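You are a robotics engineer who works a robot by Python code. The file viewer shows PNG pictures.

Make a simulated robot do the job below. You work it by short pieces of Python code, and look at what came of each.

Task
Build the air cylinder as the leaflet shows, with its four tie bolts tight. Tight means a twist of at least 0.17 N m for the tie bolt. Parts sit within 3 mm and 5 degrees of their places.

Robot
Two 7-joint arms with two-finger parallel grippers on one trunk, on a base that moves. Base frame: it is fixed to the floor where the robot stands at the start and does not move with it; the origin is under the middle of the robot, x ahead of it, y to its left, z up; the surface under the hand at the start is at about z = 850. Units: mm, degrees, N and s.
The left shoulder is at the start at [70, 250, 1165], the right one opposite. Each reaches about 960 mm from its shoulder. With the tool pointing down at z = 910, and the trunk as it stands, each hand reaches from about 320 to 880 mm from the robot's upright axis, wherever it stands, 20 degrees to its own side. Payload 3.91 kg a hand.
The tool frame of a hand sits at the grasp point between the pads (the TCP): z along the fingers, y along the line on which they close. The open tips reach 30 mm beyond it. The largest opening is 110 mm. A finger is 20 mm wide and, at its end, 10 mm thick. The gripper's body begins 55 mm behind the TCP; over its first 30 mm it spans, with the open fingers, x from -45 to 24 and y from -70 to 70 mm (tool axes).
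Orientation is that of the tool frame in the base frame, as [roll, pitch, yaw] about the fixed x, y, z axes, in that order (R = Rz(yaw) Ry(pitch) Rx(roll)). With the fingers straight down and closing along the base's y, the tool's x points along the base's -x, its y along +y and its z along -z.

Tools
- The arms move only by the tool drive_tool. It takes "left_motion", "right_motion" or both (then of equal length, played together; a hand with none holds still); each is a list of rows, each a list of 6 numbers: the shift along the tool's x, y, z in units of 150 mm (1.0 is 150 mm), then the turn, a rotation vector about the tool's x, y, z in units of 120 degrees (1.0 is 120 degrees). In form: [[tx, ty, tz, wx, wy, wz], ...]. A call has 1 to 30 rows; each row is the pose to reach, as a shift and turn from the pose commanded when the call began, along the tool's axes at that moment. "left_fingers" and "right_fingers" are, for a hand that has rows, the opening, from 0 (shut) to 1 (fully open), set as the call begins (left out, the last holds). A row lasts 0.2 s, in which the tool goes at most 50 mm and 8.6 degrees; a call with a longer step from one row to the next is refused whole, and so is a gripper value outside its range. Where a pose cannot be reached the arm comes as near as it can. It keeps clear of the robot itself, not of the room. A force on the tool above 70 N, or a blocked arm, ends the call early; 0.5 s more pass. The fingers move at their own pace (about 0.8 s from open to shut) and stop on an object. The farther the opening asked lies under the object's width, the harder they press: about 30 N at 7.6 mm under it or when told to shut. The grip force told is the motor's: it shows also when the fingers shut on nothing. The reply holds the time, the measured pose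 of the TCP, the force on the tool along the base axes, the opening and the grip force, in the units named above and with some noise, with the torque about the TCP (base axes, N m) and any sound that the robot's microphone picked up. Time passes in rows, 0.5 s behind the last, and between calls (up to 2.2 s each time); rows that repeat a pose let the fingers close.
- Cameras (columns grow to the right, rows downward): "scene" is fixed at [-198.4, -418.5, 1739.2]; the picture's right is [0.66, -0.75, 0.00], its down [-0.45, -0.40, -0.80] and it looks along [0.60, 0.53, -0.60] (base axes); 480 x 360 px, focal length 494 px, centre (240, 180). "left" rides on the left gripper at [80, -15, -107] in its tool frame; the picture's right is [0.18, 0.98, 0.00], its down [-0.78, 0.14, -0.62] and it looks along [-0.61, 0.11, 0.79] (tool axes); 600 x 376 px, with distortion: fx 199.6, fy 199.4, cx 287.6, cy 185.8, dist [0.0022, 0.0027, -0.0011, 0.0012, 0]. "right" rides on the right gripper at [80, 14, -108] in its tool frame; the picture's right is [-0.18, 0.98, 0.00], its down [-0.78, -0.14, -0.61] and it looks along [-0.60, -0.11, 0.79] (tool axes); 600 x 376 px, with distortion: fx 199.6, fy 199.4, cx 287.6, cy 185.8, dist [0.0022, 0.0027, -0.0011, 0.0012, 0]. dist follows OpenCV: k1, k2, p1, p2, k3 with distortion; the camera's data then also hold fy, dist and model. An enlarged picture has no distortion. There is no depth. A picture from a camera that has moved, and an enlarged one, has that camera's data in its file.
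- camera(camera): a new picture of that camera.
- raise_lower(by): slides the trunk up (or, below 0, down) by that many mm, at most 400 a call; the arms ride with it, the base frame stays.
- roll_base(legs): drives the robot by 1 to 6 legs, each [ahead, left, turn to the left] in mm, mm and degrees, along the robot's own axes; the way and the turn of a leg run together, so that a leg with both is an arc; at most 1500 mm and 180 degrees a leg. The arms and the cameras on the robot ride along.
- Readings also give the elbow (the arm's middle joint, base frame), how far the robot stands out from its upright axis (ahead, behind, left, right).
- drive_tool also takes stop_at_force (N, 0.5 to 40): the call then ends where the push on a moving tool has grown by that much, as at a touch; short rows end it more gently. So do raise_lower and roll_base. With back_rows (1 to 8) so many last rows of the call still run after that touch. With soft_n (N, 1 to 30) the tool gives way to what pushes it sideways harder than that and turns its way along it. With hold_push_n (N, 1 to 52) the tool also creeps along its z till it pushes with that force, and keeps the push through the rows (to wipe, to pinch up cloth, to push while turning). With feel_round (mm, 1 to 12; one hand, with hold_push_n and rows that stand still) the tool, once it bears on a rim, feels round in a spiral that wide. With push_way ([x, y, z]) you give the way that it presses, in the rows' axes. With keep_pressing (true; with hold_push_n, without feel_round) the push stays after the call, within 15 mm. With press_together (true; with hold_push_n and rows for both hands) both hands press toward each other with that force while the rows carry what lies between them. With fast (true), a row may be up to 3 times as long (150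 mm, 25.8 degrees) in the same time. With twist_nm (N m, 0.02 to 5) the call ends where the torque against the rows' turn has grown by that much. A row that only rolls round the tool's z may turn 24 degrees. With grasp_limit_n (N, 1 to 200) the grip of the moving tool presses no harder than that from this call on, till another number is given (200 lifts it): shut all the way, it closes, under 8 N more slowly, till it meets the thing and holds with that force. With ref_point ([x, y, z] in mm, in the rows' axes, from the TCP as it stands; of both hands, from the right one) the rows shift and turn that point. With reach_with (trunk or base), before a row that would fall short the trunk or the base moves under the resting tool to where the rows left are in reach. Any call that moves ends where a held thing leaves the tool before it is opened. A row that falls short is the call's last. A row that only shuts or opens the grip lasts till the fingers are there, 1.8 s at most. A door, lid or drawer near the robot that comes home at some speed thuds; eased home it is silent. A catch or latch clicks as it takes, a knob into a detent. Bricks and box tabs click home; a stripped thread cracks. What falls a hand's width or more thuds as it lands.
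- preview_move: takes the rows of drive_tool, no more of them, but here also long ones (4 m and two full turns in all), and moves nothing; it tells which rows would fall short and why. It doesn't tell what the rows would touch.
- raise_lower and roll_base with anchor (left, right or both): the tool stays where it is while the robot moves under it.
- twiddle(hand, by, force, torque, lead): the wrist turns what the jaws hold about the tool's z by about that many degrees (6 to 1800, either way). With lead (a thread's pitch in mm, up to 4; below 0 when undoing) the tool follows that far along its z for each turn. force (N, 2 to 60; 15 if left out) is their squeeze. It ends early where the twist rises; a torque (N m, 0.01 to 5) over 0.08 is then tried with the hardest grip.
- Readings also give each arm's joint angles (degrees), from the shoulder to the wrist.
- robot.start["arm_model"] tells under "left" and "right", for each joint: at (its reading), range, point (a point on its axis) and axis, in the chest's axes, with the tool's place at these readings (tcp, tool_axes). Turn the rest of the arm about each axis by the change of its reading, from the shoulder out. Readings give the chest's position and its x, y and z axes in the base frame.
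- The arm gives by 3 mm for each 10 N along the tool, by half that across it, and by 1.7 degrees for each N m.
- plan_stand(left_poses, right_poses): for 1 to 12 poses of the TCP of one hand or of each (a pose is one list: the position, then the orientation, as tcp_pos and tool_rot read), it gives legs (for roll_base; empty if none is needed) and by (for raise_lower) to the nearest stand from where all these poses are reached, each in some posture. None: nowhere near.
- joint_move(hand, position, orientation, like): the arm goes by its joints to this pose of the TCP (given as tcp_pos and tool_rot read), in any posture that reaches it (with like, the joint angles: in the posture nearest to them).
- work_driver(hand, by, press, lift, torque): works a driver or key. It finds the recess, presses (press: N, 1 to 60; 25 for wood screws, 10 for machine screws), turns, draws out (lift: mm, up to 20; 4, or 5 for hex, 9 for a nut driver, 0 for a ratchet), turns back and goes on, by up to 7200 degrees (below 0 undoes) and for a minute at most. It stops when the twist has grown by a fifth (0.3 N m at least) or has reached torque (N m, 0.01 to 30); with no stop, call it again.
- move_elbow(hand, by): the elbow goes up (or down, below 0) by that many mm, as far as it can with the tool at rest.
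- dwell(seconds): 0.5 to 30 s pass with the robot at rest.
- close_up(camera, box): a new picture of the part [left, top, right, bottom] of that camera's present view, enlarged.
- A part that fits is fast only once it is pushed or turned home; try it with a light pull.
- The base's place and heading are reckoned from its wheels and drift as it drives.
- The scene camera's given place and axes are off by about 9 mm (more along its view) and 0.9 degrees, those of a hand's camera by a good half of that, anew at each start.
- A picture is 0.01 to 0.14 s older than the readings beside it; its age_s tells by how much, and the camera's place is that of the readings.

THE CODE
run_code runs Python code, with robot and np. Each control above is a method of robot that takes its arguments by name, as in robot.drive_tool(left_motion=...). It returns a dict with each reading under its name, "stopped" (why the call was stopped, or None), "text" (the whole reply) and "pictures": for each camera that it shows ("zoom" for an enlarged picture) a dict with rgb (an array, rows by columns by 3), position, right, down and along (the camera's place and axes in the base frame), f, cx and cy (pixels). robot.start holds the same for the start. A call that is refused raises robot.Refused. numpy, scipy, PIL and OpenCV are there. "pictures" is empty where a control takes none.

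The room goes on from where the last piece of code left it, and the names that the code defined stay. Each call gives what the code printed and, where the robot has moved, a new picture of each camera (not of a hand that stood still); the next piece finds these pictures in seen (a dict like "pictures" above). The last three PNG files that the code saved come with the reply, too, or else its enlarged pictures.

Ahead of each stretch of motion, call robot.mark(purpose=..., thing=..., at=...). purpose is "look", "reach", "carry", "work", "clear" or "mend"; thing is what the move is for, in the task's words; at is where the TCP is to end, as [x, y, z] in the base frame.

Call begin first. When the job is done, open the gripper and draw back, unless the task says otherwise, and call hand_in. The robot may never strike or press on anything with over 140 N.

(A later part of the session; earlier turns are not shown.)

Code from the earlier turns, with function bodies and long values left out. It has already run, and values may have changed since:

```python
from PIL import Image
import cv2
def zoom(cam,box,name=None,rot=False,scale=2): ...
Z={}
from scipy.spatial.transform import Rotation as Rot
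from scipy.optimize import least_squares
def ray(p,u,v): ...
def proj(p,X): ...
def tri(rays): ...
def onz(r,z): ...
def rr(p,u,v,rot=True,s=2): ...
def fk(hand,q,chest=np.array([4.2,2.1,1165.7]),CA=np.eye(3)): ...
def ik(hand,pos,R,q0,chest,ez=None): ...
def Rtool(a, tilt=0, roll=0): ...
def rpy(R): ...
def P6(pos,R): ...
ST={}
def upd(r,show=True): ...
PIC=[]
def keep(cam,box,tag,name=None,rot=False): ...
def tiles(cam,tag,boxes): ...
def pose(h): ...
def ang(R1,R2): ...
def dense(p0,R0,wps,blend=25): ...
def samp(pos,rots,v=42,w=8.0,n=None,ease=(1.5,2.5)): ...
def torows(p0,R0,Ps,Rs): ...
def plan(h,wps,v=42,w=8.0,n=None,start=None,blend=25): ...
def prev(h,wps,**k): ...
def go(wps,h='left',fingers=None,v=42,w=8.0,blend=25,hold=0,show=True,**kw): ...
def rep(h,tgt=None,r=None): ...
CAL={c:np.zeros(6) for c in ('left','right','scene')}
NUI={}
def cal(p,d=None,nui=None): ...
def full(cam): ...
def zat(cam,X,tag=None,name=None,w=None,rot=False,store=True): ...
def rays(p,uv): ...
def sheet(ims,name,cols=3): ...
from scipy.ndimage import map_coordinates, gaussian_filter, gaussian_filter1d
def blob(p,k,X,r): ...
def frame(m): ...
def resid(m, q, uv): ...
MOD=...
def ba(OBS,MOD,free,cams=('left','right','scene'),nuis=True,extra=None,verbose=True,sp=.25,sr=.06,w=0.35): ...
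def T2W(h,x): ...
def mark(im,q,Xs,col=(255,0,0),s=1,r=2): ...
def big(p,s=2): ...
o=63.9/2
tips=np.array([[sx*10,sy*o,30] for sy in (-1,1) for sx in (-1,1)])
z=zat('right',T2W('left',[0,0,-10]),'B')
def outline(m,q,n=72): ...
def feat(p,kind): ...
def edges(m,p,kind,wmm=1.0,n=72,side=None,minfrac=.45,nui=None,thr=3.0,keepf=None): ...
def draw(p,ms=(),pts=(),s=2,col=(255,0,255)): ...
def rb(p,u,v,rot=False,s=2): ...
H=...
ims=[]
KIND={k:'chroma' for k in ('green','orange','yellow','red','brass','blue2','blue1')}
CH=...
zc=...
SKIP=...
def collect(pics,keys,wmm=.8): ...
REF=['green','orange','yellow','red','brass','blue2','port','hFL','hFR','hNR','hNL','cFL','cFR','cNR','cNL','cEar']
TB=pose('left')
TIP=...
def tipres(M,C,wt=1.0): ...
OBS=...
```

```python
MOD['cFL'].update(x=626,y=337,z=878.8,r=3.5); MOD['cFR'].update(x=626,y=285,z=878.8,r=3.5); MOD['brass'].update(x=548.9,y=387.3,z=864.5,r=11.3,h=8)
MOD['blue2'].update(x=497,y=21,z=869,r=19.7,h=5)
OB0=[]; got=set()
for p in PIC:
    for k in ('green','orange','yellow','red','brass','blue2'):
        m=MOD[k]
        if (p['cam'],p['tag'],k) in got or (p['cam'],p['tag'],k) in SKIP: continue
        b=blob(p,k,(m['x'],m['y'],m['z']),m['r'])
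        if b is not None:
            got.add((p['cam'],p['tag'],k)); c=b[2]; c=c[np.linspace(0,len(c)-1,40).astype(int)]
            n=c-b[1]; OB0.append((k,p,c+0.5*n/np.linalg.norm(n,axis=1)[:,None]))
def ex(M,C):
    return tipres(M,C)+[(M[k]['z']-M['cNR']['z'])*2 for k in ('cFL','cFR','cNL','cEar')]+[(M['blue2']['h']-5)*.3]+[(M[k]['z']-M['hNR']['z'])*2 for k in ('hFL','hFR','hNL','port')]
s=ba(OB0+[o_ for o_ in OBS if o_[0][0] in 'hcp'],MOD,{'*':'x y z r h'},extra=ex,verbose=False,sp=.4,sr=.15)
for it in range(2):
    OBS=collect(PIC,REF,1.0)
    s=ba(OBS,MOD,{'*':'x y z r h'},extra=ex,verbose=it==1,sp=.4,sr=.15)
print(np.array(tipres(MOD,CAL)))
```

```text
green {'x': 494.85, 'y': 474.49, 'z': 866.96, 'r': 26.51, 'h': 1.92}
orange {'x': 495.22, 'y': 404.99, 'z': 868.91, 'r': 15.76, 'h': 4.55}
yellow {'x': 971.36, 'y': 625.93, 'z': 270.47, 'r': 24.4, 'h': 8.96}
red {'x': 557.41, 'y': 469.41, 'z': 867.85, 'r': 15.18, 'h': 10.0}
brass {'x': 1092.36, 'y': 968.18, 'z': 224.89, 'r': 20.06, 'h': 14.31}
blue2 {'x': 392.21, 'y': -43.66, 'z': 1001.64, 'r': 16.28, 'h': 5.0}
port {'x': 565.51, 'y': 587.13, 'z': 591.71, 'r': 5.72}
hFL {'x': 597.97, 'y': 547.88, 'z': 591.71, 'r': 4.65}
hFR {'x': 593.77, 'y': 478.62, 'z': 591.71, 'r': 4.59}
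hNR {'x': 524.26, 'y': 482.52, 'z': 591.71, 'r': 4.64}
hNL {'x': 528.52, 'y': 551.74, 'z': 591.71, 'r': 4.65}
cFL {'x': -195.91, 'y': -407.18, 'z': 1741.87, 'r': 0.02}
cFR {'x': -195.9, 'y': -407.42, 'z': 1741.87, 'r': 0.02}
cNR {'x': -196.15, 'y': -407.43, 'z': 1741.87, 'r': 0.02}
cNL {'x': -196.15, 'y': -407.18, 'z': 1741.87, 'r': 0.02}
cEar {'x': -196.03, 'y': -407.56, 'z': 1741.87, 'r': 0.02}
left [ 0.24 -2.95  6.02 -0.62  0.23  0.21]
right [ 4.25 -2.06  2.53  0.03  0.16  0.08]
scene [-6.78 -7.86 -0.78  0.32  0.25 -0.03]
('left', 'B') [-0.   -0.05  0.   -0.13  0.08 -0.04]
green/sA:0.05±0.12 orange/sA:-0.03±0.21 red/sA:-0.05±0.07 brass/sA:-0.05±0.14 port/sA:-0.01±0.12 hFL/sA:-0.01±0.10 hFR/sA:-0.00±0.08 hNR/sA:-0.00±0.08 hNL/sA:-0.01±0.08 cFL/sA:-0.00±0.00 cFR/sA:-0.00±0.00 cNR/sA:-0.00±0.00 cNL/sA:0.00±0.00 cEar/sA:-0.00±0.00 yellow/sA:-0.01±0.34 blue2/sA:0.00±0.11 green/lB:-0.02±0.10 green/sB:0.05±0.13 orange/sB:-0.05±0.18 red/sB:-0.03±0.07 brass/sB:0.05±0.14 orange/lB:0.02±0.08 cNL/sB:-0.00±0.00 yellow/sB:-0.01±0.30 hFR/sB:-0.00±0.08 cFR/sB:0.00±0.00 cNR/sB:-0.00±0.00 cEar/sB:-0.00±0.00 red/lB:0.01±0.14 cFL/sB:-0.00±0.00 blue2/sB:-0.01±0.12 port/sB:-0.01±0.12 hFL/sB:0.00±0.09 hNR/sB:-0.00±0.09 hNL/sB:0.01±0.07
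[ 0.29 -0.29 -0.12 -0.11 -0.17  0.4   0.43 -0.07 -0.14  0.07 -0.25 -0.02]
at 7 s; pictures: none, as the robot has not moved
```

```python
def caln(p): return cal(p,None,NUI.get((p['cam'],p.get('tag'))))
def collect(pics,keys,wmm=.8):
    best={}
    for p in pics:
        for k in keys:
            key=(p['cam'],p['tag'],k)
            if key in SKIP: continue
            n=60 if MOD[k]['r']>6 else 30
            E=edges(MOD[k],p,KIND[k],wmm,n,minfrac=.8)
            if E is None: continue
            r=resid(MOD[k],caln(p),E)
            if np.median(np.abs(r))>.6*wmm: continue
            if key not in best or len(E)>len(best[key][2]): best[key]=(k,p,E)
    return list(best.values())
INIT={'green':(495.1,473.8,866.9,26.5,2),'orange':(495.4,404.3,869,15.8,4.4),'yellow':(496,204.8,869,14.7,4.5),'red':(558,469,867,15.2,10),'brass':(548.9,387.3,864.5,11.3,8),'blue2':(497,21,869,19.7,5),
'port':(370.7,332,887.1,4.2),'hFL':(394.6,302.7,887.1,3.45),'hFR':(391.45,251.2,887.1,3.45),'hNR':(339.9,254.3,887.1,3.45),'hNL':(343.2,305.8,887.1,3.45),
'cFL':(626,336.7,878.8,3.5),'cFR':(626,284.8,878.8,3.5),'cNR':(574.1,284.6,878.8,3.5),'cNL':(574.2,336.4,878.8,3.5),'cEar':(600,257,878.8,4.2)}
for k,v_ in INIT.items(): MOD[k]=dict(zip('xyzrh',v_))
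CAL.update(left=np.array([0,-2.85,5.6,-.57,.3,.35]),right=np.array([4.47,1.11,4.1,.38,.07,.2]),scene=np.array([-3.06,-13.44,1.45,.05,.13,.24])); NUI.clear()
def ex(M,C):
    R=tipres(M,C)+[(M[k]['z']-M['cNR']['z'])*2 for k in ('cFL','cFR','cNL','cEar')]+[(M['blue2']['h']-5)*.3]+[(M[k]['z']-M['hNR']['z'])*2 for k in ('hFL','hFR','hNL','port')]
    return R+[(M[k][a]-v_[j])*.01 for k,v_ in INIT.items() for j,a in enumerate('xyz')]
s=ba(OB0+collect(PIC,REF[6:],1.0),MOD,{'*':'x y z r h'},extra=ex,verbose=False,sp=.4,sr=.15)
for it in range(2):
    OBS=collect(PIC,REF,1.0)
    s=ba(OBS,MOD,{'*':'x y z r h'},extra=ex,verbose=it==1,sp=.4,sr=.15)
print(np.array(tipres(MOD,CAL)))
```

```text
green {'x': 495.81, 'y': 473.53, 'z': 867.06, 'r': 26.58, 'h': 1.98}
orange {'x': 496.09, 'y': 403.84, 'z': 869.33, 'r': 15.74, 'h': 4.84}
yellow {'x': 497.04, 'y': 203.84, 'z': 869.13, 'r': 14.74, 'h': 4.88}
red {'x': 558.78, 'y': 468.79, 'z': 867.19, 'r': 15.29, 'h': 9.85}
brass {'x': 549.29, 'y': 386.44, 'z': 865.2, 'r': 11.65, 'h': 8.3}
blue2 {'x': 498.13, 'y': 19.66, 'z': 869.66, 'r': 19.26, 'h': 5.59}
port {'x': 371.11, 'y': 331.37, 'z': 886.99, 'r': 4.3}
hFL {'x': 395.21, 'y': 301.99, 'z': 886.99, 'r': 3.5}
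hFR {'x': 392.07, 'y': 250.3, 'z': 886.99, 'r': 3.46}
hNR {'x': 340.41, 'y': 253.45, 'z': 887.01, 'r': 3.45}
hNL {'x': 343.58, 'y': 305.11, 'z': 886.97, 'r': 3.47}
cFL {'x': 626.66, 'y': 335.92, 'z': 879.22, 'r': 3.63}
cFR {'x': 626.93, 'y': 284.19, 'z': 879.19, 'r': 3.54}
cNR {'x': 575.21, 'y': 283.86, 'z': 879.22, 'r': 3.55}
cNL {'x': 575.0, 'y': 335.66, 'z': 879.21, 'r': 3.56}
cEar {'x': 601.17, 'y': 256.18, 'z': 879.21, 'r': 4.2}
left [ 0.41 -3.28  5.05 -0.74  0.14  0.22]
right [4.95 2.36 2.06 0.37 0.06 0.06]
scene [ -2.46 -13.22  -2.87   0.09   0.15   0.13]
('left', 'A') [ 0.16 -0.29 -0.04  0.05  0.09  0.08]
('left', 'B') [-0.17 -0.34 -0.25  0.02 -0.03 -0.13]
('right', 'A') [ 0.12  0.08 -0.27  0.01  0.25  0.15]
('right', 'B') [ 0.11  0.02  0.19  0.11  0.07 -0.  ]
hNR/lA:0.07±0.06 port/lA:0.05±0.08 hNL/lA:0.09±0.06 hFL/lA:0.01±0.16 hFR/lA:0.04±0.06 yellow/lA:0.03±0.09 cNR/lA:0.06±0.08 cEar/lA:0.04±0.09 green/lA:0.08±0.08 orange/lA:0.01±0.15 red/lA:-0.05±0.07 blue2/rA:-0.02±0.24 hFR/rA:0.11±0.04 yellow/rA:0.03±0.21 cNR/rA:-0.00±0.06 cEar/rA:-0.01±0.08 cFL/rA:-0.05±0.06 cFR/rA:0.01±0.07 port/rA:0.10±0.05 hFL/rA:0.09±0.06 orange/rA:-0.02±0.12 red/rA:-0.00±0.09 brass/rA:0.06±0.09 cNL/rA:0.03±0.06 green/rA:0.08±0.14 green/sA:-0.02±0.11 orange/sA:-0.10±0.21 red/sA:-0.07±0.10 brass/sA:-0.06±0.09 port/sA:-0.03±0.08 hFL/sA:-0.02±0.08 hFR/sA:-0.04±0.07 hNR/sA:-0.01±0.07 hNL/sA:-0.02±0.06 cFL/sA:0.02±0.09 cFR/sA:0.01±0.10 cNR/sA:0.00±0.08 cNL/sA:0.01±0.08 cEar/sA:-0.00±0.08 yellow/sA:-0.05±0.19 blue2/sA:-0.00±0.15 green/lB:-0.04±0.10 green/rB:-0.01±0.23 orange/rB:0.13±0.40 red/rB:-0.04±0.15 brass/rB:0.01±0.12 port/rB:-0.17±0.08 hFL/rB:-0.16±0.08 hNL/rB:-0.15±0.07 cNL/rB:-0.12±0.10 green/sB:-0.02±0.11 orange/sB:-0.11±0.18 red/sB:-0.05±0.09 brass/sB:0.00±0.09 orange/lB:0.05±0.07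 hFR/rB:-0.14±0.10 cNL/sB:0.01±0.08 cNR/rB:-0.11±0.06 cEar/rB:-0.10±0.07 yellow/sB:-0.06±0.20 hFR/sB:-0.04±0.06 cFR/sB:0.03±0.09 cNR/sB:0.01±0.07 cEar/sB:0.01±0.09 red/lB:0.05±0.14 cFL/sB:0.02±0.09 blue2/sB:-0.02±0.15 cFR/rB:-0.10±0.08 hNR/rB:-0.11±0.07 port/sB:-0.04±0.08 hFL/sB:-0.02±0.07 hNR/sB:0.01±0.08 hNL/sB:0.00±0.06
[ 0.54 -0.09 -0.26  0.01 -0.26  0.4   0.52 -0.17 -0.26  0.04 -0.34  0.1 ]
at 7 s; pictures: none, as the robot has not moved
```

```python
def fit(m,pics,free='x y z r',kind='any',wmm=1.0,side=None,it=3,n=72,minfrac=.3,prior=None,keepf=None,quiet=False):
    m=dict(m); ks=free.split(); m0=dict(m)
    for i in range(it):
        E=[(p,edges(m,p,kind,wmm if i==0 else max(wmm*.5,.35),n,side,minfrac,keepf=keepf)) for p in pics]; E=[(p,e) for p,e in E if e is not None]
        if not E: print('no edges'); return m,[]
        Q=[caln(p) for p,e in E]
        def f(x):
            mm=dict(m,**dict(zip(ks,x)))
            R=[resid(mm,q,e) for q,(p,e) in zip(Q,E)]
            R.append(np.array([(mm[k]-m0[k])*(prior or {}).get(k,.01) for k in ks]))
            return np.concatenate(R)
        s=least_squares(f,[m[k] for k in ks],loss='cauchy',f_scale=.12); m.update(zip(ks,map(float,s.x)))
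    if not quiet: print({k:round(v,3 if k[0]=='n' else 2) for k,v in m.items()},[f"{p['cam'][0]}:{len(e)}:{np.median(np.abs(resid(m,q,e))):.2f}" for q,(p,e) in zip(Q,E)])
    return m,E
C0=np.mean([[MOD[k]['x'],MOD[k]['y']] for k in ('hFL','hFR','hNR','hNL')],0); print(C0)
fp=[Z['sfix'],Z['lfix'],Z['right_B_fix']]
boss,E1=fit(dict(x=C0[0],y=C0[1],z=894,r=19.5),fp,'z r',wmm=1.2)
nub,E2=fit(dict(x=C0[0],y=C0[1],z=897.7,r=7.7,h=3.5),fp,'z r',wmm=.7)
gi,_=fit(dict(x=MOD['green']['x'],y=MOD['green']['y'],z=866,r=20.3),[Z['left_B_green']],'x y r',kind='grey',wmm=1.2)
oi,_=fit(dict(x=MOD['orange']['x'],y=MOD['orange']['y'],z=867,r=8.2),[Z['left_B_orange']],'x y r',kind='grey',wmm=1.2)
ri,_=fit(dict(x=MOD['red']['x'],y=MOD['red']['y'],z=866,r=5.7),[Z['left_B_red']],'x y r',kind='grey',wmm=1.2)
Image.fromarray(draw(Z['right_B_fix'],[boss,nub,dict(boss,z=887)])).save('a.png')
Image.fromarray(draw(Z['sfix'],[boss,nub,dict(boss,z=887)])).save('b.png')
Image.fromarray(draw(Z['right_B_green'],[MOD['green'],MOD['orange'],dict(MOD['green'],z=857,r=23,h=0)],s=3)[300:900,500:1500]).save('c.png')
```

```text
[367.82 277.71]
{'x': np.float64(367.82), 'y': np.float64(277.71), 'z': 894.79, 'r': 19.62} ['s:62:0.20', 'l:71:0.07', 'r:43:0.18']
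{'x': np.float64(367.82), 'y': np.float64(277.71), 'z': 897.65, 'r': 6.84, 'h': 3.5} ['s:58:0.25', 'l:33:0.24', 'r:63:0.43']
{'x': 495.76, 'y': 473.45, 'z': 866, 'r': 19.98} ['l:72:0.09']
{'x': 495.99, 'y': 404.01, 'z': 867, 'r': 8.33} ['l:60:0.02']
{'x': 558.89, 'y': 468.74, 'z': 866, 'r': 6.09} ['l:69:0.02']
at 7 s; pictures: a.png, b.png, c.png
```

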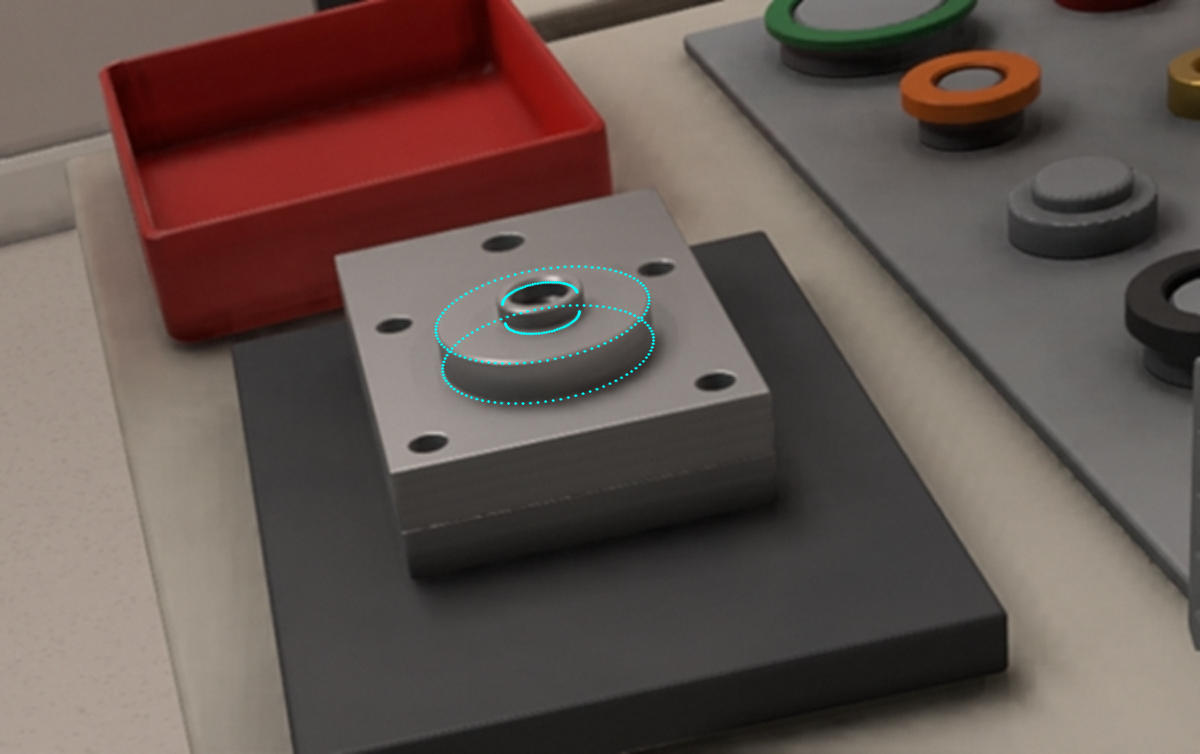

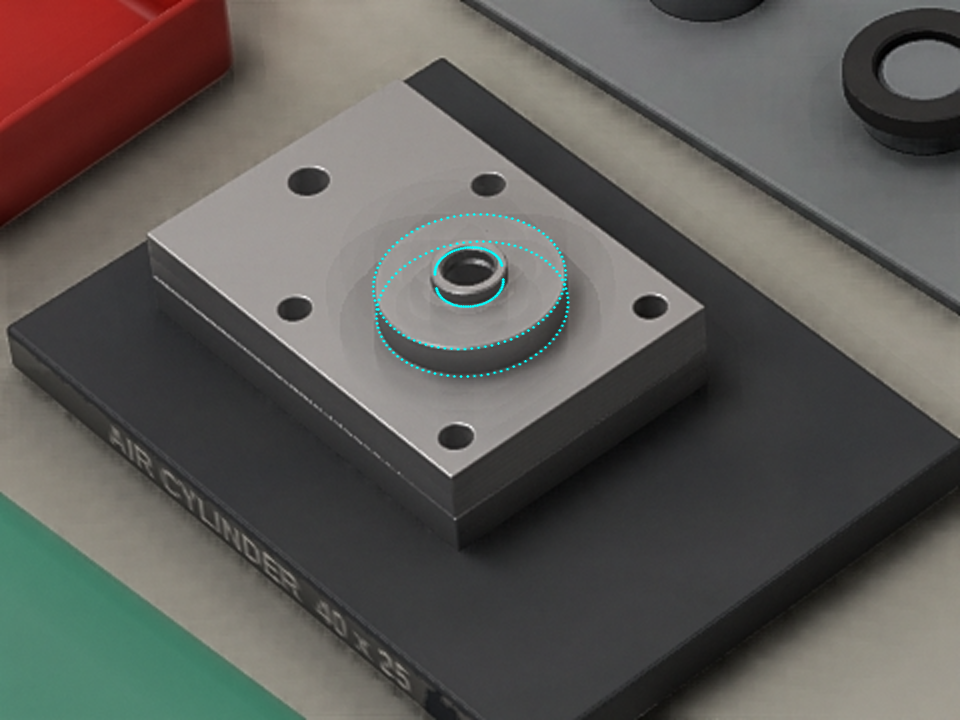

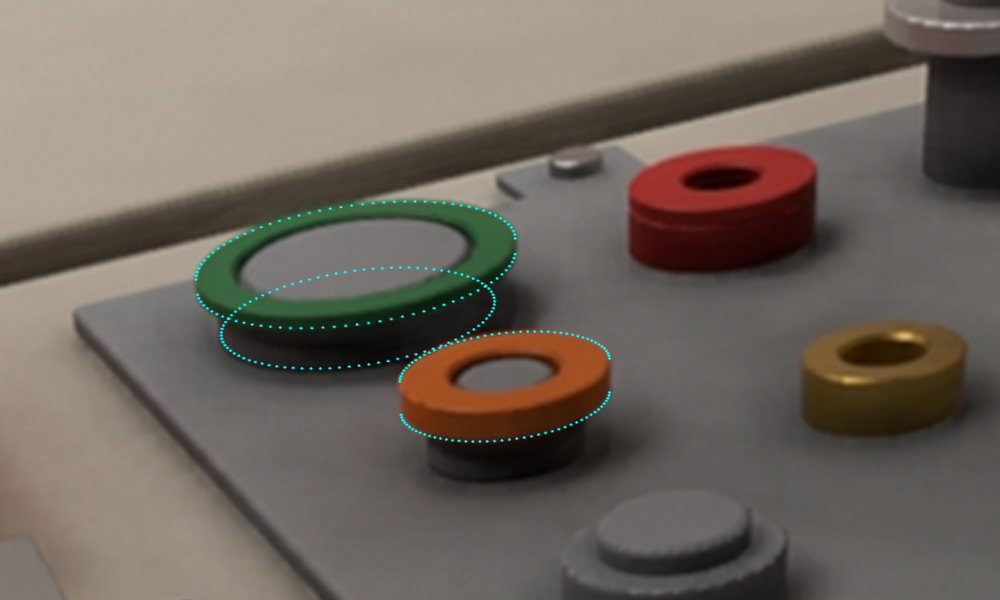

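```python
G=MOD['green']
tgt=(np.array([G['x'],G['y'],892.8]),Rtool(270))
robot.mark(purpose='reach',thing='green seal ring',at=list(tgt[0]))
r=go([((G['x'],G['y'],920),Rtool(270)),tgt],v=25)
def W2T(h,X): p,R=pose(h); return (np.asarray(X,float)-p)@R
def ctr(m): return np.array([m['x'],m['y'],m['z']])
z=zat('left',ctr(G),'C',w=130); m,E=fit(G,[z],'x y z',kind='chroma',wmm=2.5); print('in tool',W2T('left',ctr(m)))
Image.fromarray(draw(z,[m])).save('a.png')
z=zat('right',ctr(G),'C'); Image.fromarray(mark(big(z),cal(z),T2W('left',tips),s=2)).save('b.png')
```

```text
t=7.8 left pos [497.5 471.3 892.2] rot [180.0, 0.1, -90.1] F [0.1, -0.8, 0.2] T [-0.01, 0.0, -0.01] open 63.9 grip 0.0
   q [89.2, 67.7, -100.9, 93.6, 88.7, -78.3, 116.2] elbow [159.3, 612.6, 1158.8] chest [-77.5, 1.2, 1166.6]
   err [ 1.69 -2.23 -0.6 ] [ 0.1 -0.  -0.1]
   >> None ["left joints allow a turn about the tool's z of: [280.0, -50.0]"]
{'x': 495.38, 'y': 474.66, 'z': 864.84, 'r': np.float64(26.58), 'h': np.float64(1.98)} ['l:72:0.11']
in tool [-3.31  2.12 27.37]
at 8 s; pictures: scene, left, a.png, b.png
```

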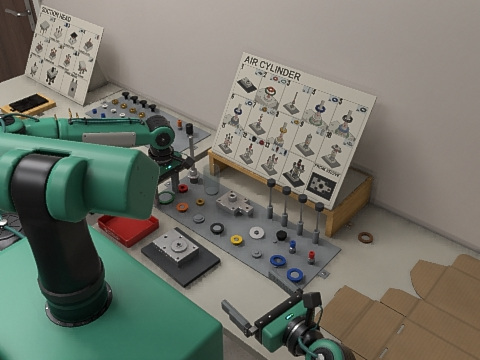

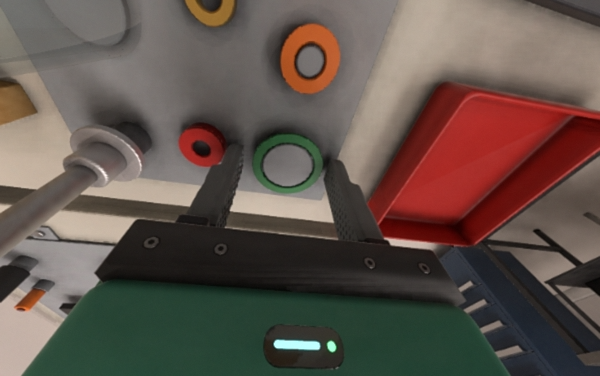

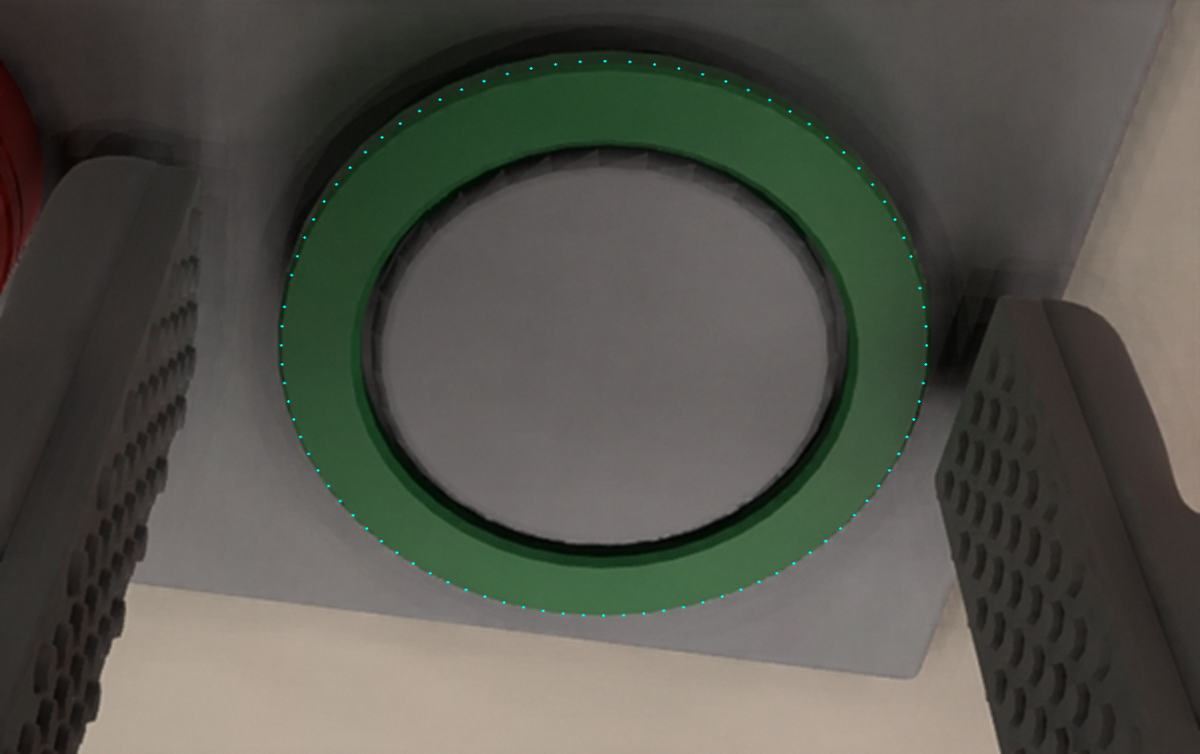

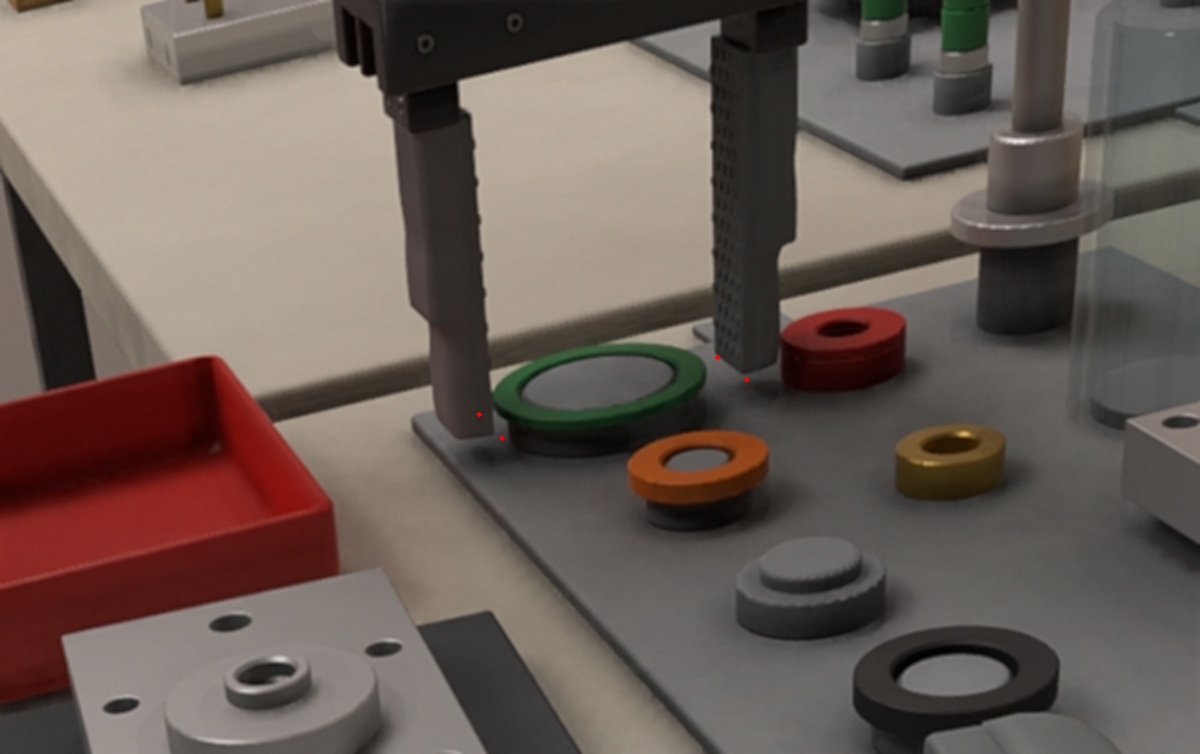

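```python
def rel(d,h='left',n=1,hold=0,fingers=None,world=False,rot=None,show=True,**kw):
    p0,R0=pose(h); d=np.array(d,float); d=R0.T@d if world else d
    w=np.zeros(3) if rot is None else (R0.T@np.array(rot,float) if world else np.array(rot,float))
    rows=[[float(x) for x in np.r_[d*(i+1)/n/150,w*(i+1)/n/120]] for i in range(n)]; rows+=[rows[-1]]*hold
    a={h+'_motion':rows}
    if fingers is not None: a[h+'_fingers']=fingers/110.
    r=upd(robot.drive_tool(**a,**kw),False)
    if show: rep(h,(p0+R0@d,R0@Rot.from_rotvec(np.radians(w)).as_matrix()),r)
    return r
r=rel([-2.5,2.1,0.8],hold=2)
z=zat('left',ctr(G),'D',w=130); m,E=fit(dict(G,h=2.5),[z],'x y z',kind='chroma',wmm=2.5); print('in tool',W2T('left',ctr(m)))
Image.fromarray(draw(z,[m])).save('a.png')
z=zat('right',ctr(G),'D'); Image.fromarray(mark(big(z),cal(z),T2W('left',tips),s=2)).save('b.png')
print(ST['right_tcp_pos'],ST['right_tool_rot'],ST['chest axes'])
```

```text
t=8.5 left pos [494.3 475.6 891.3] rot [-179.9, 0.1, -90.0] F [-0.3, 0.6, 0.4] T [0.02, -0.02, 0.0] open 63.9 grip 0.1
   q [89.0, 68.2, -100.9, 93.8, 88.6, -78.2, 115.9] elbow [156.4, 612.8, 1160.6] chest [-77.6, 1.2, 1166.6]
   err [-1.1   1.79 -0.1 ] [-0.  -0.1  0.1]
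   >> None ['left_mean force: [-0.26, 0.07, 0.23]', 'right_mean force: [0.03, -0.2, 0.08]', "left joints allow a turn about the tool's z of: [280.0, -50.0]"]
{'x': 496.37, 'y': 475.4, 'z': 865.67, 'r': np.float64(26.58), 'h': 2.5} ['l:72:0.13']
in tool [ 0.25 -2.02 25.63]
[298.7, -26.6, 1000.0] [169.9, -88.0, 90.4] [[1.0, -0.0015, -0.0031], [0.0015, 1.0, -0.0007], [0.0031, 0.0007, 1.0]]
at 9 s; pictures: scene, left, a.png, b.png
```

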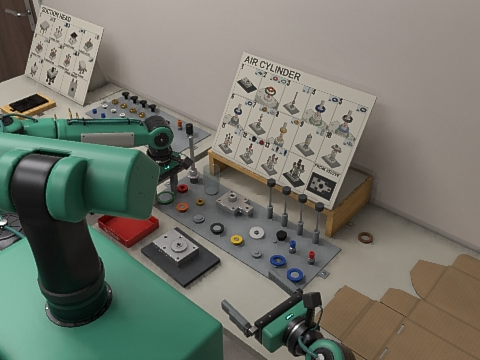

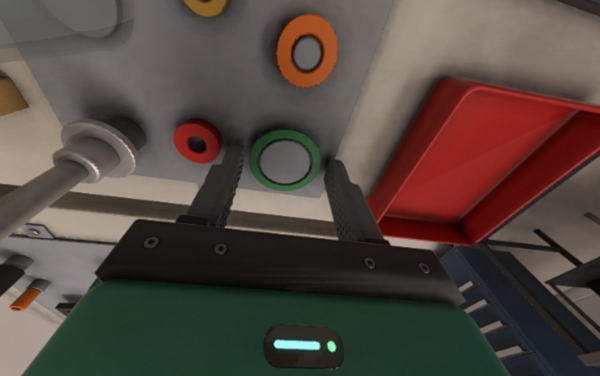

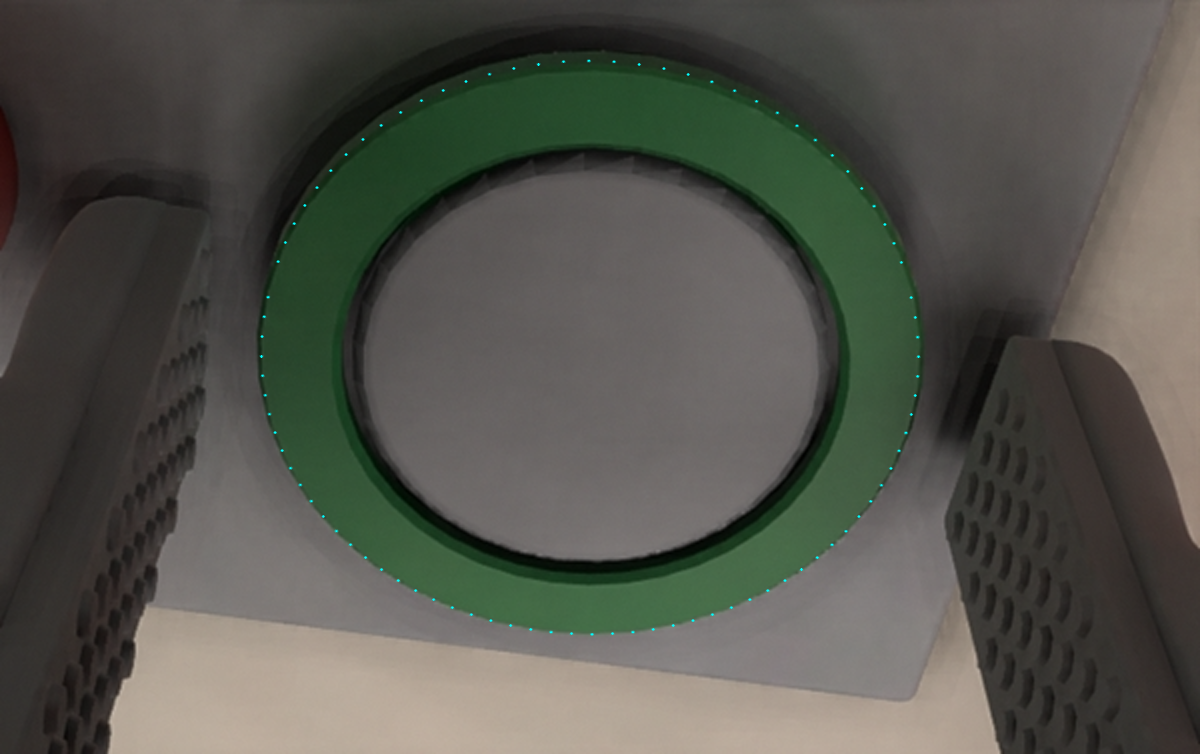

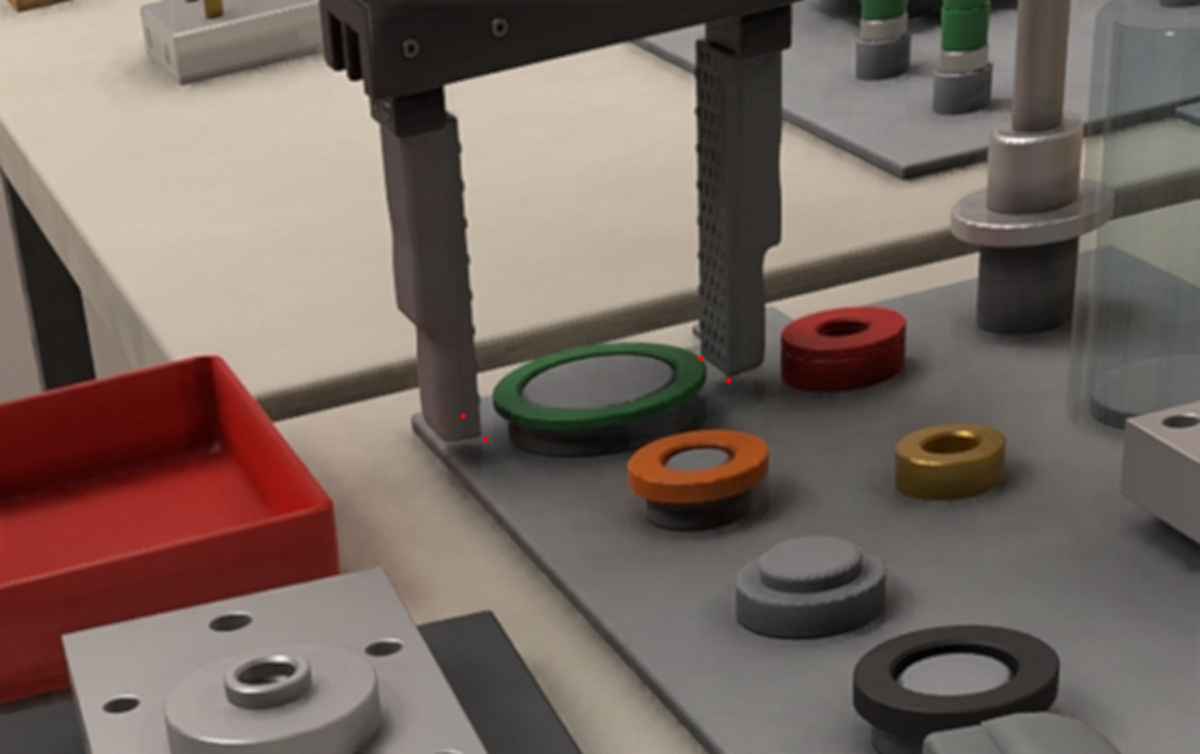

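```python
def mount(r,h):
    p=np.array(r[h+'_tcp_pos']); R=Rot.from_euler('xyz',r[h+'_tool_rot'],degrees=True).as_matrix(); c=r['pictures'][h]
    return R.T@(c['position']-p), R.T@np.stack([c['right'],c['down'],c['along']],1)
for rr_ in (robot.start,r):
    print(list(rr_['pictures']))
    for h in ('left','right'):
        if h in rr_['pictures']:
            a,b=mount(rr_,h); print(h,a,b.T.round(4).tolist())
print(r['text'])
for nm,p in (('reply',r['pictures'].get('left')),('zoom same piece',PIC[-2]),('seen',seen['left']),('now',full('left'))):
    if p is not None: print(nm,p['position'],p['along'].tolist(),p['right'].tolist(),p['age_s'])
for p in (robot.start['pictures']['right'],Z['right_B_fix'],PIC[-3],PIC[-1],full('right')): print(p['position'],p['along'].tolist(),p['right'].tolist())
```

```text
['scene', 'right', 'left']
left [  79.89  -14.19 -108.14] [[0.1781, 0.984, 0.0012], [-0.7752, 0.141, -0.6158], [-0.6062, 0.1088, 0.7879]]
right [  80.34   14.27 -108.47] [[-0.1771, 0.9842, -0.0009], [-0.7776, -0.1404, -0.6129], [-0.6033, -0.1079, 0.7901]]
[]
time: 8.5
left_tcp_pos: [494.3, 475.6, 891.3]
left_tool_rot: [-179.9, 0.1, -90.0]
left_wrist_force: [-0.3, 0.6, 0.4]
left_mean force: [-0.26, 0.07, 0.23]
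left_torque: [0.02, -0.02, 0.0]
left_opening: 63.9
left_grasp_force: 0.1
left_joint angles: [89.0, 68.2, -100.9, 93.8, 88.6, -78.2, 115.9]
left_elbow: [156.4, 612.8, 1160.6]
right_tcp_pos: [298.7, -26.6, 1000.0]
right_tool_rot: [169.9, -88.0, 90.4]
right_wrist_force: [0.1, 0.1, 0.2]
right_mean force: [0.03, -0.2, 0.08]
right_torque: [0.0, -0.02, -0.02]
right_opening: 109.9
right_grasp_force: 0.0
right_joint angles: [52.5, 56.8, -81.6, 137.3, -69.1, 1.5, -52.1]
right_elbow: [176.1, -575.3, 1023.2]
left joints allow a turn about the tool's z of: [280.0, -50.0]
trunk travel left (down, up): [-600.0, 340.0]
robot x, y, heading: [-80.8, 3.5, -0.0]
stands out: [631.0, 290.0, 687.0, 645.0]
chest position: [-77.6, 1.2, 1166.6]
chest axes: [[1.0, -0.0015, -0.0031], [0.0015, 1.0, -0.0007], [0.0031, 0.0007, 1.0]]
zoom same piece [509.8 394.3 998.6] [-0.1102, 0.6081, -0.7862] [-0.984, -0.1785, -0.0001] 0.035
seen [509.8 394.3 998.6] [-0.1102, 0.6081, -0.7862] [-0.984, -0.1785, -0.0001] 0.035
now [509.8 394.3 998.6] [-0.1102, 0.6081, -0.7862] [-0.984, -0.1785, -0.0001] 0.035
[ 420.8   28.  1295.9] [0.6045, -0.1103, -0.7889] [0.1788, 0.9839, -0.0005]
[ 294.4 -132.1 1085.1] [0.0243, 0.7734, -0.6335] [0.97, -0.1716, -0.1723]
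[ 294.7 -132.  1085.2] [0.025, 0.7736, -0.6332] [0.9701, -0.1717, -0.1715]
[ 294.5 -132.1 1085.3] [0.0247, 0.7736, -0.6332] [0.9701, -0.1715, -0.1717]
[ 294.5 -132.1 1085.3] [0.0247, 0.7736, -0.6332] [0.9701, -0.1715, -0.1717]
at 9 s; pictures: none, as the robot has not moved
```

```python
MT={}
for h in ('left','right'):
    a,b=mount(robot.start,h); U,_,Vt=np.linalg.svd(b); MT[h]=[a,U@Vt]
MT['left'][0]=np.array([80.1,-14.4,-107.9]); MT['right'][0]=np.array([80.2,14.3,-108.1])
# mount axes: the two cameras are mirror images, so average them
Ml=MT['left'][1]; Mr=MT['right'][1]; S=np.diag([1,-1,1.]); Mm=S@Mr@np.diag([-1,1,1.])
U,_,Vt=np.linalg.svd(Ml+Mm); MT['left'][1]=U@Vt; MT['right'][1]=S@MT['left'][1]@np.diag([-1,1,1.]); print(MT['left'][1].T.round(4).tolist())
def tool_of(p,h='left'):
    B=np.stack([p['right'],p['down'],p['along']],1); U,_,Vt=np.linalg.svd(B); B=U@Vt
    R=B@MT[h][1].T; return p['position']-R@MT[h][0],R
POSE={}
def sync(h='left'):
    POSE[h]=tool_of(full(h),h); return POSE[h]
def pose(h): return POSE[h]
sync('left'); sync('right')
for nm,p in (('B',Z['tipB1']),('C',[p for p in PIC if p['tag']=='C' and p['cam']=='left'][0]),('D',full('left'))):
    t=tool_of(p); print(nm,t[0],rpy(t[1]))
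TB=tool_of(Z['tipB1']); TIP=[(a,b,c,TB) for a,b,c,d in TIP]
for k in ('orange','red','brass'): zat('left',ctr(MOD[k]),'D',w=120)
rD=[p for p in PIC if p['tag']=='D' and p['cam']=='right'][0]; rC=[p for p in PIC if p['tag']=='C' and p['cam']=='right'][0]
lD=[p for p in PIC if p['tag']=='D' and p['cam']=='left'][0]
TD=pose('left'); TC=tool_of([p for p in PIC if p['tag']=='C' and p['cam']=='left'][0])
TIP+=[(rD,(10,o+.4,30),(480,437),TD),(rD,(10,-o-.4,30),(732,376),TD),(rC,(10,o+.4,30),(493,435),TC),(rC,(10,-o-.4,30),(748,373),TC)]
for p in PIC:
    if p['cam']=='right' and p['tag'] in 'CD': p['tag']='B'
SKIP|={('left','D','brass')}
for it in range(3):
    OBS=collect(PIC,REF,1.0 if it else 1.6)
    s=ba(OBS,MOD,{'*':'x y z r h'},extra=ex,verbose=it==2,sp=.3,sr=.08)
print(np.array(tipres(MOD,CAL)))
print('green in tool',W2T('left',ctr(MOD['green'])))
```

```text
[[0.1776, 0.9841, 0.001], [-0.7764, 0.1407, -0.6144], [-0.6047, 0.1083, 0.789]]
B [494.93 465.39 958.24] [-179.99   -0.11  -90.01]
C [496.63 471.25 891.  ] [179.89   0.19 -89.96]
D [495.14 474.86 891.08] [179.9    0.25 -89.95]
green {'x': 495.61, 'y': 473.18, 'z': 864.78, 'r': 26.68, 'h': 1.63}
orange {'x': 495.99, 'y': 403.25, 'z': 867.37, 'r': 15.79, 'h': 4.75}
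yellow {'x': 497.16, 'y': 202.92, 'z': 867.73, 'r': 14.76, 'h': 4.92}
red {'x': 558.74, 'y': 468.39, 'z': 865.01, 'r': 15.37, 'h': 9.8}
brass {'x': 549.29, 'y': 385.86, 'z': 863.31, 'r': 11.68, 'h': 8.27}
blue2 {'x': 498.29, 'y': 18.17, 'z': 868.95, 'r': 19.32, 'h': 5.55}
port {'x': 370.73, 'y': 330.68, 'z': 885.41, 'r': 4.31}
hFL {'x': 394.91, 'y': 301.26, 'z': 885.47, 'r': 3.5}
hFR {'x': 391.84, 'y': 249.49, 'z': 885.56, 'r': 3.46}
hNR {'x': 340.08, 'y': 252.67, 'z': 885.55, 'r': 3.46}
hNL {'x': 343.17, 'y': 304.37, 'z': 885.45, 'r': 3.48}
cFL {'x': 626.82, 'y': 335.25, 'z': 877.62, 'r': 3.63}
cFR {'x': 627.26, 'y': 283.51, 'z': 877.61, 'r': 3.54}
cNR {'x': 575.43, 'y': 283.17, 'z': 877.63, 'r': 3.56}
cNL {'x': 575.09, 'y': 335.02, 'z': 877.54, 'r': 3.57}
cEar {'x': 601.5, 'y': 255.45, 'z': 877.69, 'r': 4.2}
left [ 0.97 -5.45  5.22 -0.83  0.13  0.13]
right [5.13 2.88 1.26 0.26 0.08 0.07]
scene [ -3.16 -15.59  -5.63  -0.06   0.2    0.  ]
('left', 'A') [ 0.02 -0.19  0.23  0.07  0.06  0.02]
('left', 'B') [-0.4  -0.09  0.34 -0.02 -0.02 -0.07]
('left', 'C') [-0.34  0.37 -0.53 -0.12 -0.05  0.  ]
('left', 'D') [ 0.57 -0.03 -0.03  0.01  0.    0.03]
('right', 'A') [ 0.03 -0.14 -0.03  0.11  0.06 -0.02]
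('right', 'B') [ 0.    0.1  -0.13  0.05  0.04 -0.02]
hNR/lA:0.07±0.07 port/lA:0.05±0.07 hNL/lA:0.09±0.06 hFL/lA:0.02±0.16 hFR/lA:0.05±0.06 yellow/lA:0.04±0.09 cNR/lA:0.06±0.07 cEar/lA:0.04±0.10 green/lA:0.12±0.10 orange/lA:0.01±0.16 red/lA:-0.07±0.10 blue2/rA:-0.02±0.25 hFR/rA:0.11±0.05 yellow/rA:0.04±0.21 cNR/rA:-0.00±0.06 cEar/rA:0.00±0.07 cFL/rA:-0.06±0.06 cFR/rA:0.02±0.07 port/rA:0.10±0.04 hFL/rA:0.09±0.05 orange/rA:-0.02±0.11 red/rA:-0.04±0.08 brass/rA:0.05±0.09 cNL/rA:0.03±0.06 green/rA:0.10±0.18 green/sA:0.02±0.12 orange/sA:-0.10±0.19 red/sA:-0.09±0.10 brass/sA:-0.06±0.09 port/sA:-0.04±0.08 hFL/sA:-0.03±0.08 hFR/sA:-0.05±0.06 hNR/sA:-0.00±0.05 hNL/sA:-0.02±0.05 cFL/sA:0.02±0.08 cFR/sA:0.02±0.10 cNR/sA:-0.00±0.09 cNL/sA:0.01±0.08 cEar/sA:0.00±0.08 yellow/sA:-0.05±0.18 blue2/sA:-0.01±0.15 green/lB:0.01±0.08 green/rB:0.07±0.25 orange/rB:0.15±0.41 red/rB:-0.06±0.15 brass/rB:0.01±0.12 port/rB:-0.17±0.07 hFL/rB:-0.16±0.08 hNL/rB:-0.16±0.07 cNL/rB:-0.12±0.09 green/sB:0.03±0.12 orange/sB:-0.11±0.16 red/sB:-0.08±0.09 brass/sB:0.00±0.09 orange/lB:0.01±0.07 hFR/rB:-0.15±0.10 cNL/sB:0.01±0.08 cNR/rB:-0.11±0.06 cEar/rB:-0.11±0.07 yellow/sB:-0.07±0.20 hFR/sB:-0.03±0.07 cFR/sB:0.03±0.09 cNR/sB:-0.00±0.07 cEar/sB:0.01±0.09 red/lB:0.04±0.04 cFL/sB:0.02±0.08 blue2/sB:-0.02±0.16 cFR/rB:-0.12±0.07 hNR/rB:-0.12±0.09 port/sB:-0.04±0.08 hFL/sB:-0.02±0.07 hNR/sB:0.02±0.08 hNL/sB:-0.00±0.06 green/lC:-0.07±0.15 green/lD:-0.03±0.17 orange/lD:0.03±0.07 red/lD:0.05±0.07
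[ 0.35 -0.4  -0.06 -0.09 -0.12  0.38  0.51 -0.51 -0.17 -0.21 -0.26 -0.24  1.33 -0.78 -0.26 -0.19  0.46  0.59 -1.6   1.4 ]
green in tool [ 1.79 -0.51 26.29]
at 9 s; pictures: 237_zoom.png, 239_zoom.png
```

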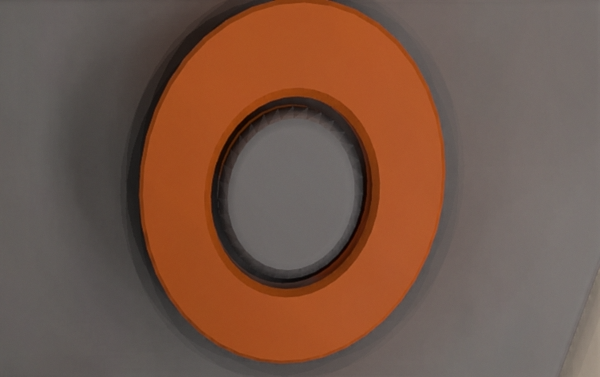

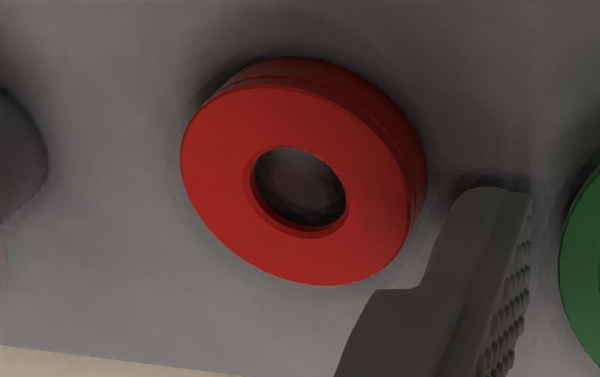

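```python
PIC[:]=[p for p in PIC if p['tag'] not in 'CD' and p is not rD and p is not rC]; TIP=TIP[:6]
for t in (('left','C'),('left','D')): NUI.pop(t,None)
sync('left'); print(pose('left')[0],rpy(pose('left')[1]))
for k in ('green','orange','red'): Z['E'+k]=zat('left',ctr(MOD[k]),'E',w=130)
for it in range(2):
    OBS=collect(PIC,REF,1.0 if it else 1.6)
    s=ba(OBS,MOD,{'*':'x y z r h'},extra=ex,verbose=False,sp=.3,sr=.08)
print(CAL,NUI); print(np.array(tipres(MOD,CAL)))
for k in ('green','orange','red','hFL','hNR'): print(k,{a:round(float(b),2) for a,b in MOD[k].items()})
def TT(p,X,h='left'):
    # world point, as fitted in picture p, in the tool frame at that picture
    q=caln(p); B=np.stack([q['right'],q['down'],q['along']],1); xc=(np.asarray(X,float)-q['position'])@B
    d=CAL[h]; return MT[h][0]+MT[h][1]@d[:3]+xc@(MT[h][1]@Rot.from_rotvec(np.radians(d[3:])).as_matrix()).T
print('green in tool',TT(Z['Egreen'],ctr(MOD['green'])))
z=zat('right',ctr(G),'B',store=False); Image.fromarray(mark(draw(z,[MOD['green']],s=4),caln(z),T2W('left',tips),s=4)[400:1150,600:1800]).save('b.png')
Image.fromarray(mark(draw(Z['Egreen'],[MOD['green']]),cal(Z['Egreen']),T2W('left',tips),s=2)).save('a.png')
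```

```text
[495.14 474.86 891.08] [179.9    0.25 -89.95]
{'left': array([ 1.16, -5.38,  5.19, -0.8 ,  0.08,  0.13]), 'right': array([4.87, 3.01, 0.99, 0.28, 0.11, 0.05]), 'scene': array([ -3.41, -15.23,  -6.25,  -0.03,   0.22,   0.01])} {('left', 'A'): array([ 0.05, -0.11,  0.17,  0.02,  0.07,  0.03]), ('left', 'B'): array([-0.46,  0.03,  0.13, -0.05, -0.04, -0.08]), ('right', 'A'): array([ 0.02, -0.11, -0.03,  0.08,  0.04,  0.02]), ('right', 'B'): array([ 0.07,  0.05, -0.08,  0.06,  0.03, -0.02]), ('left', 'E'): array([ 0.42,  0.1 , -0.29, -0.03, -0.01,  0.02])}
[ 0.3  -0.38 -0.13 -0.08 -0.18  0.4   0.5  -0.19 -0.23  0.15 -0.32  0.14]
green {'x': 495.74, 'y': 473.14, 'z': 865.27, 'r': 26.67, 'h': 1.81}
orange {'x': 496.07, 'y': 403.24, 'z': 867.76, 'r': 15.78, 'h': 4.78}
red {'x': 558.85, 'y': 468.33, 'z': 865.48, 'r': 15.36, 'h': 9.83}
hFL {'x': 394.98, 'y': 301.27, 'z': 885.72, 'r': 3.5}
hNR {'x': 340.11, 'y': 252.67, 'z': 885.78, 'r': 3.47}
green in tool [ 1.72 -1.03 26.13]
at 9 s; pictures: b.png, a.png
```

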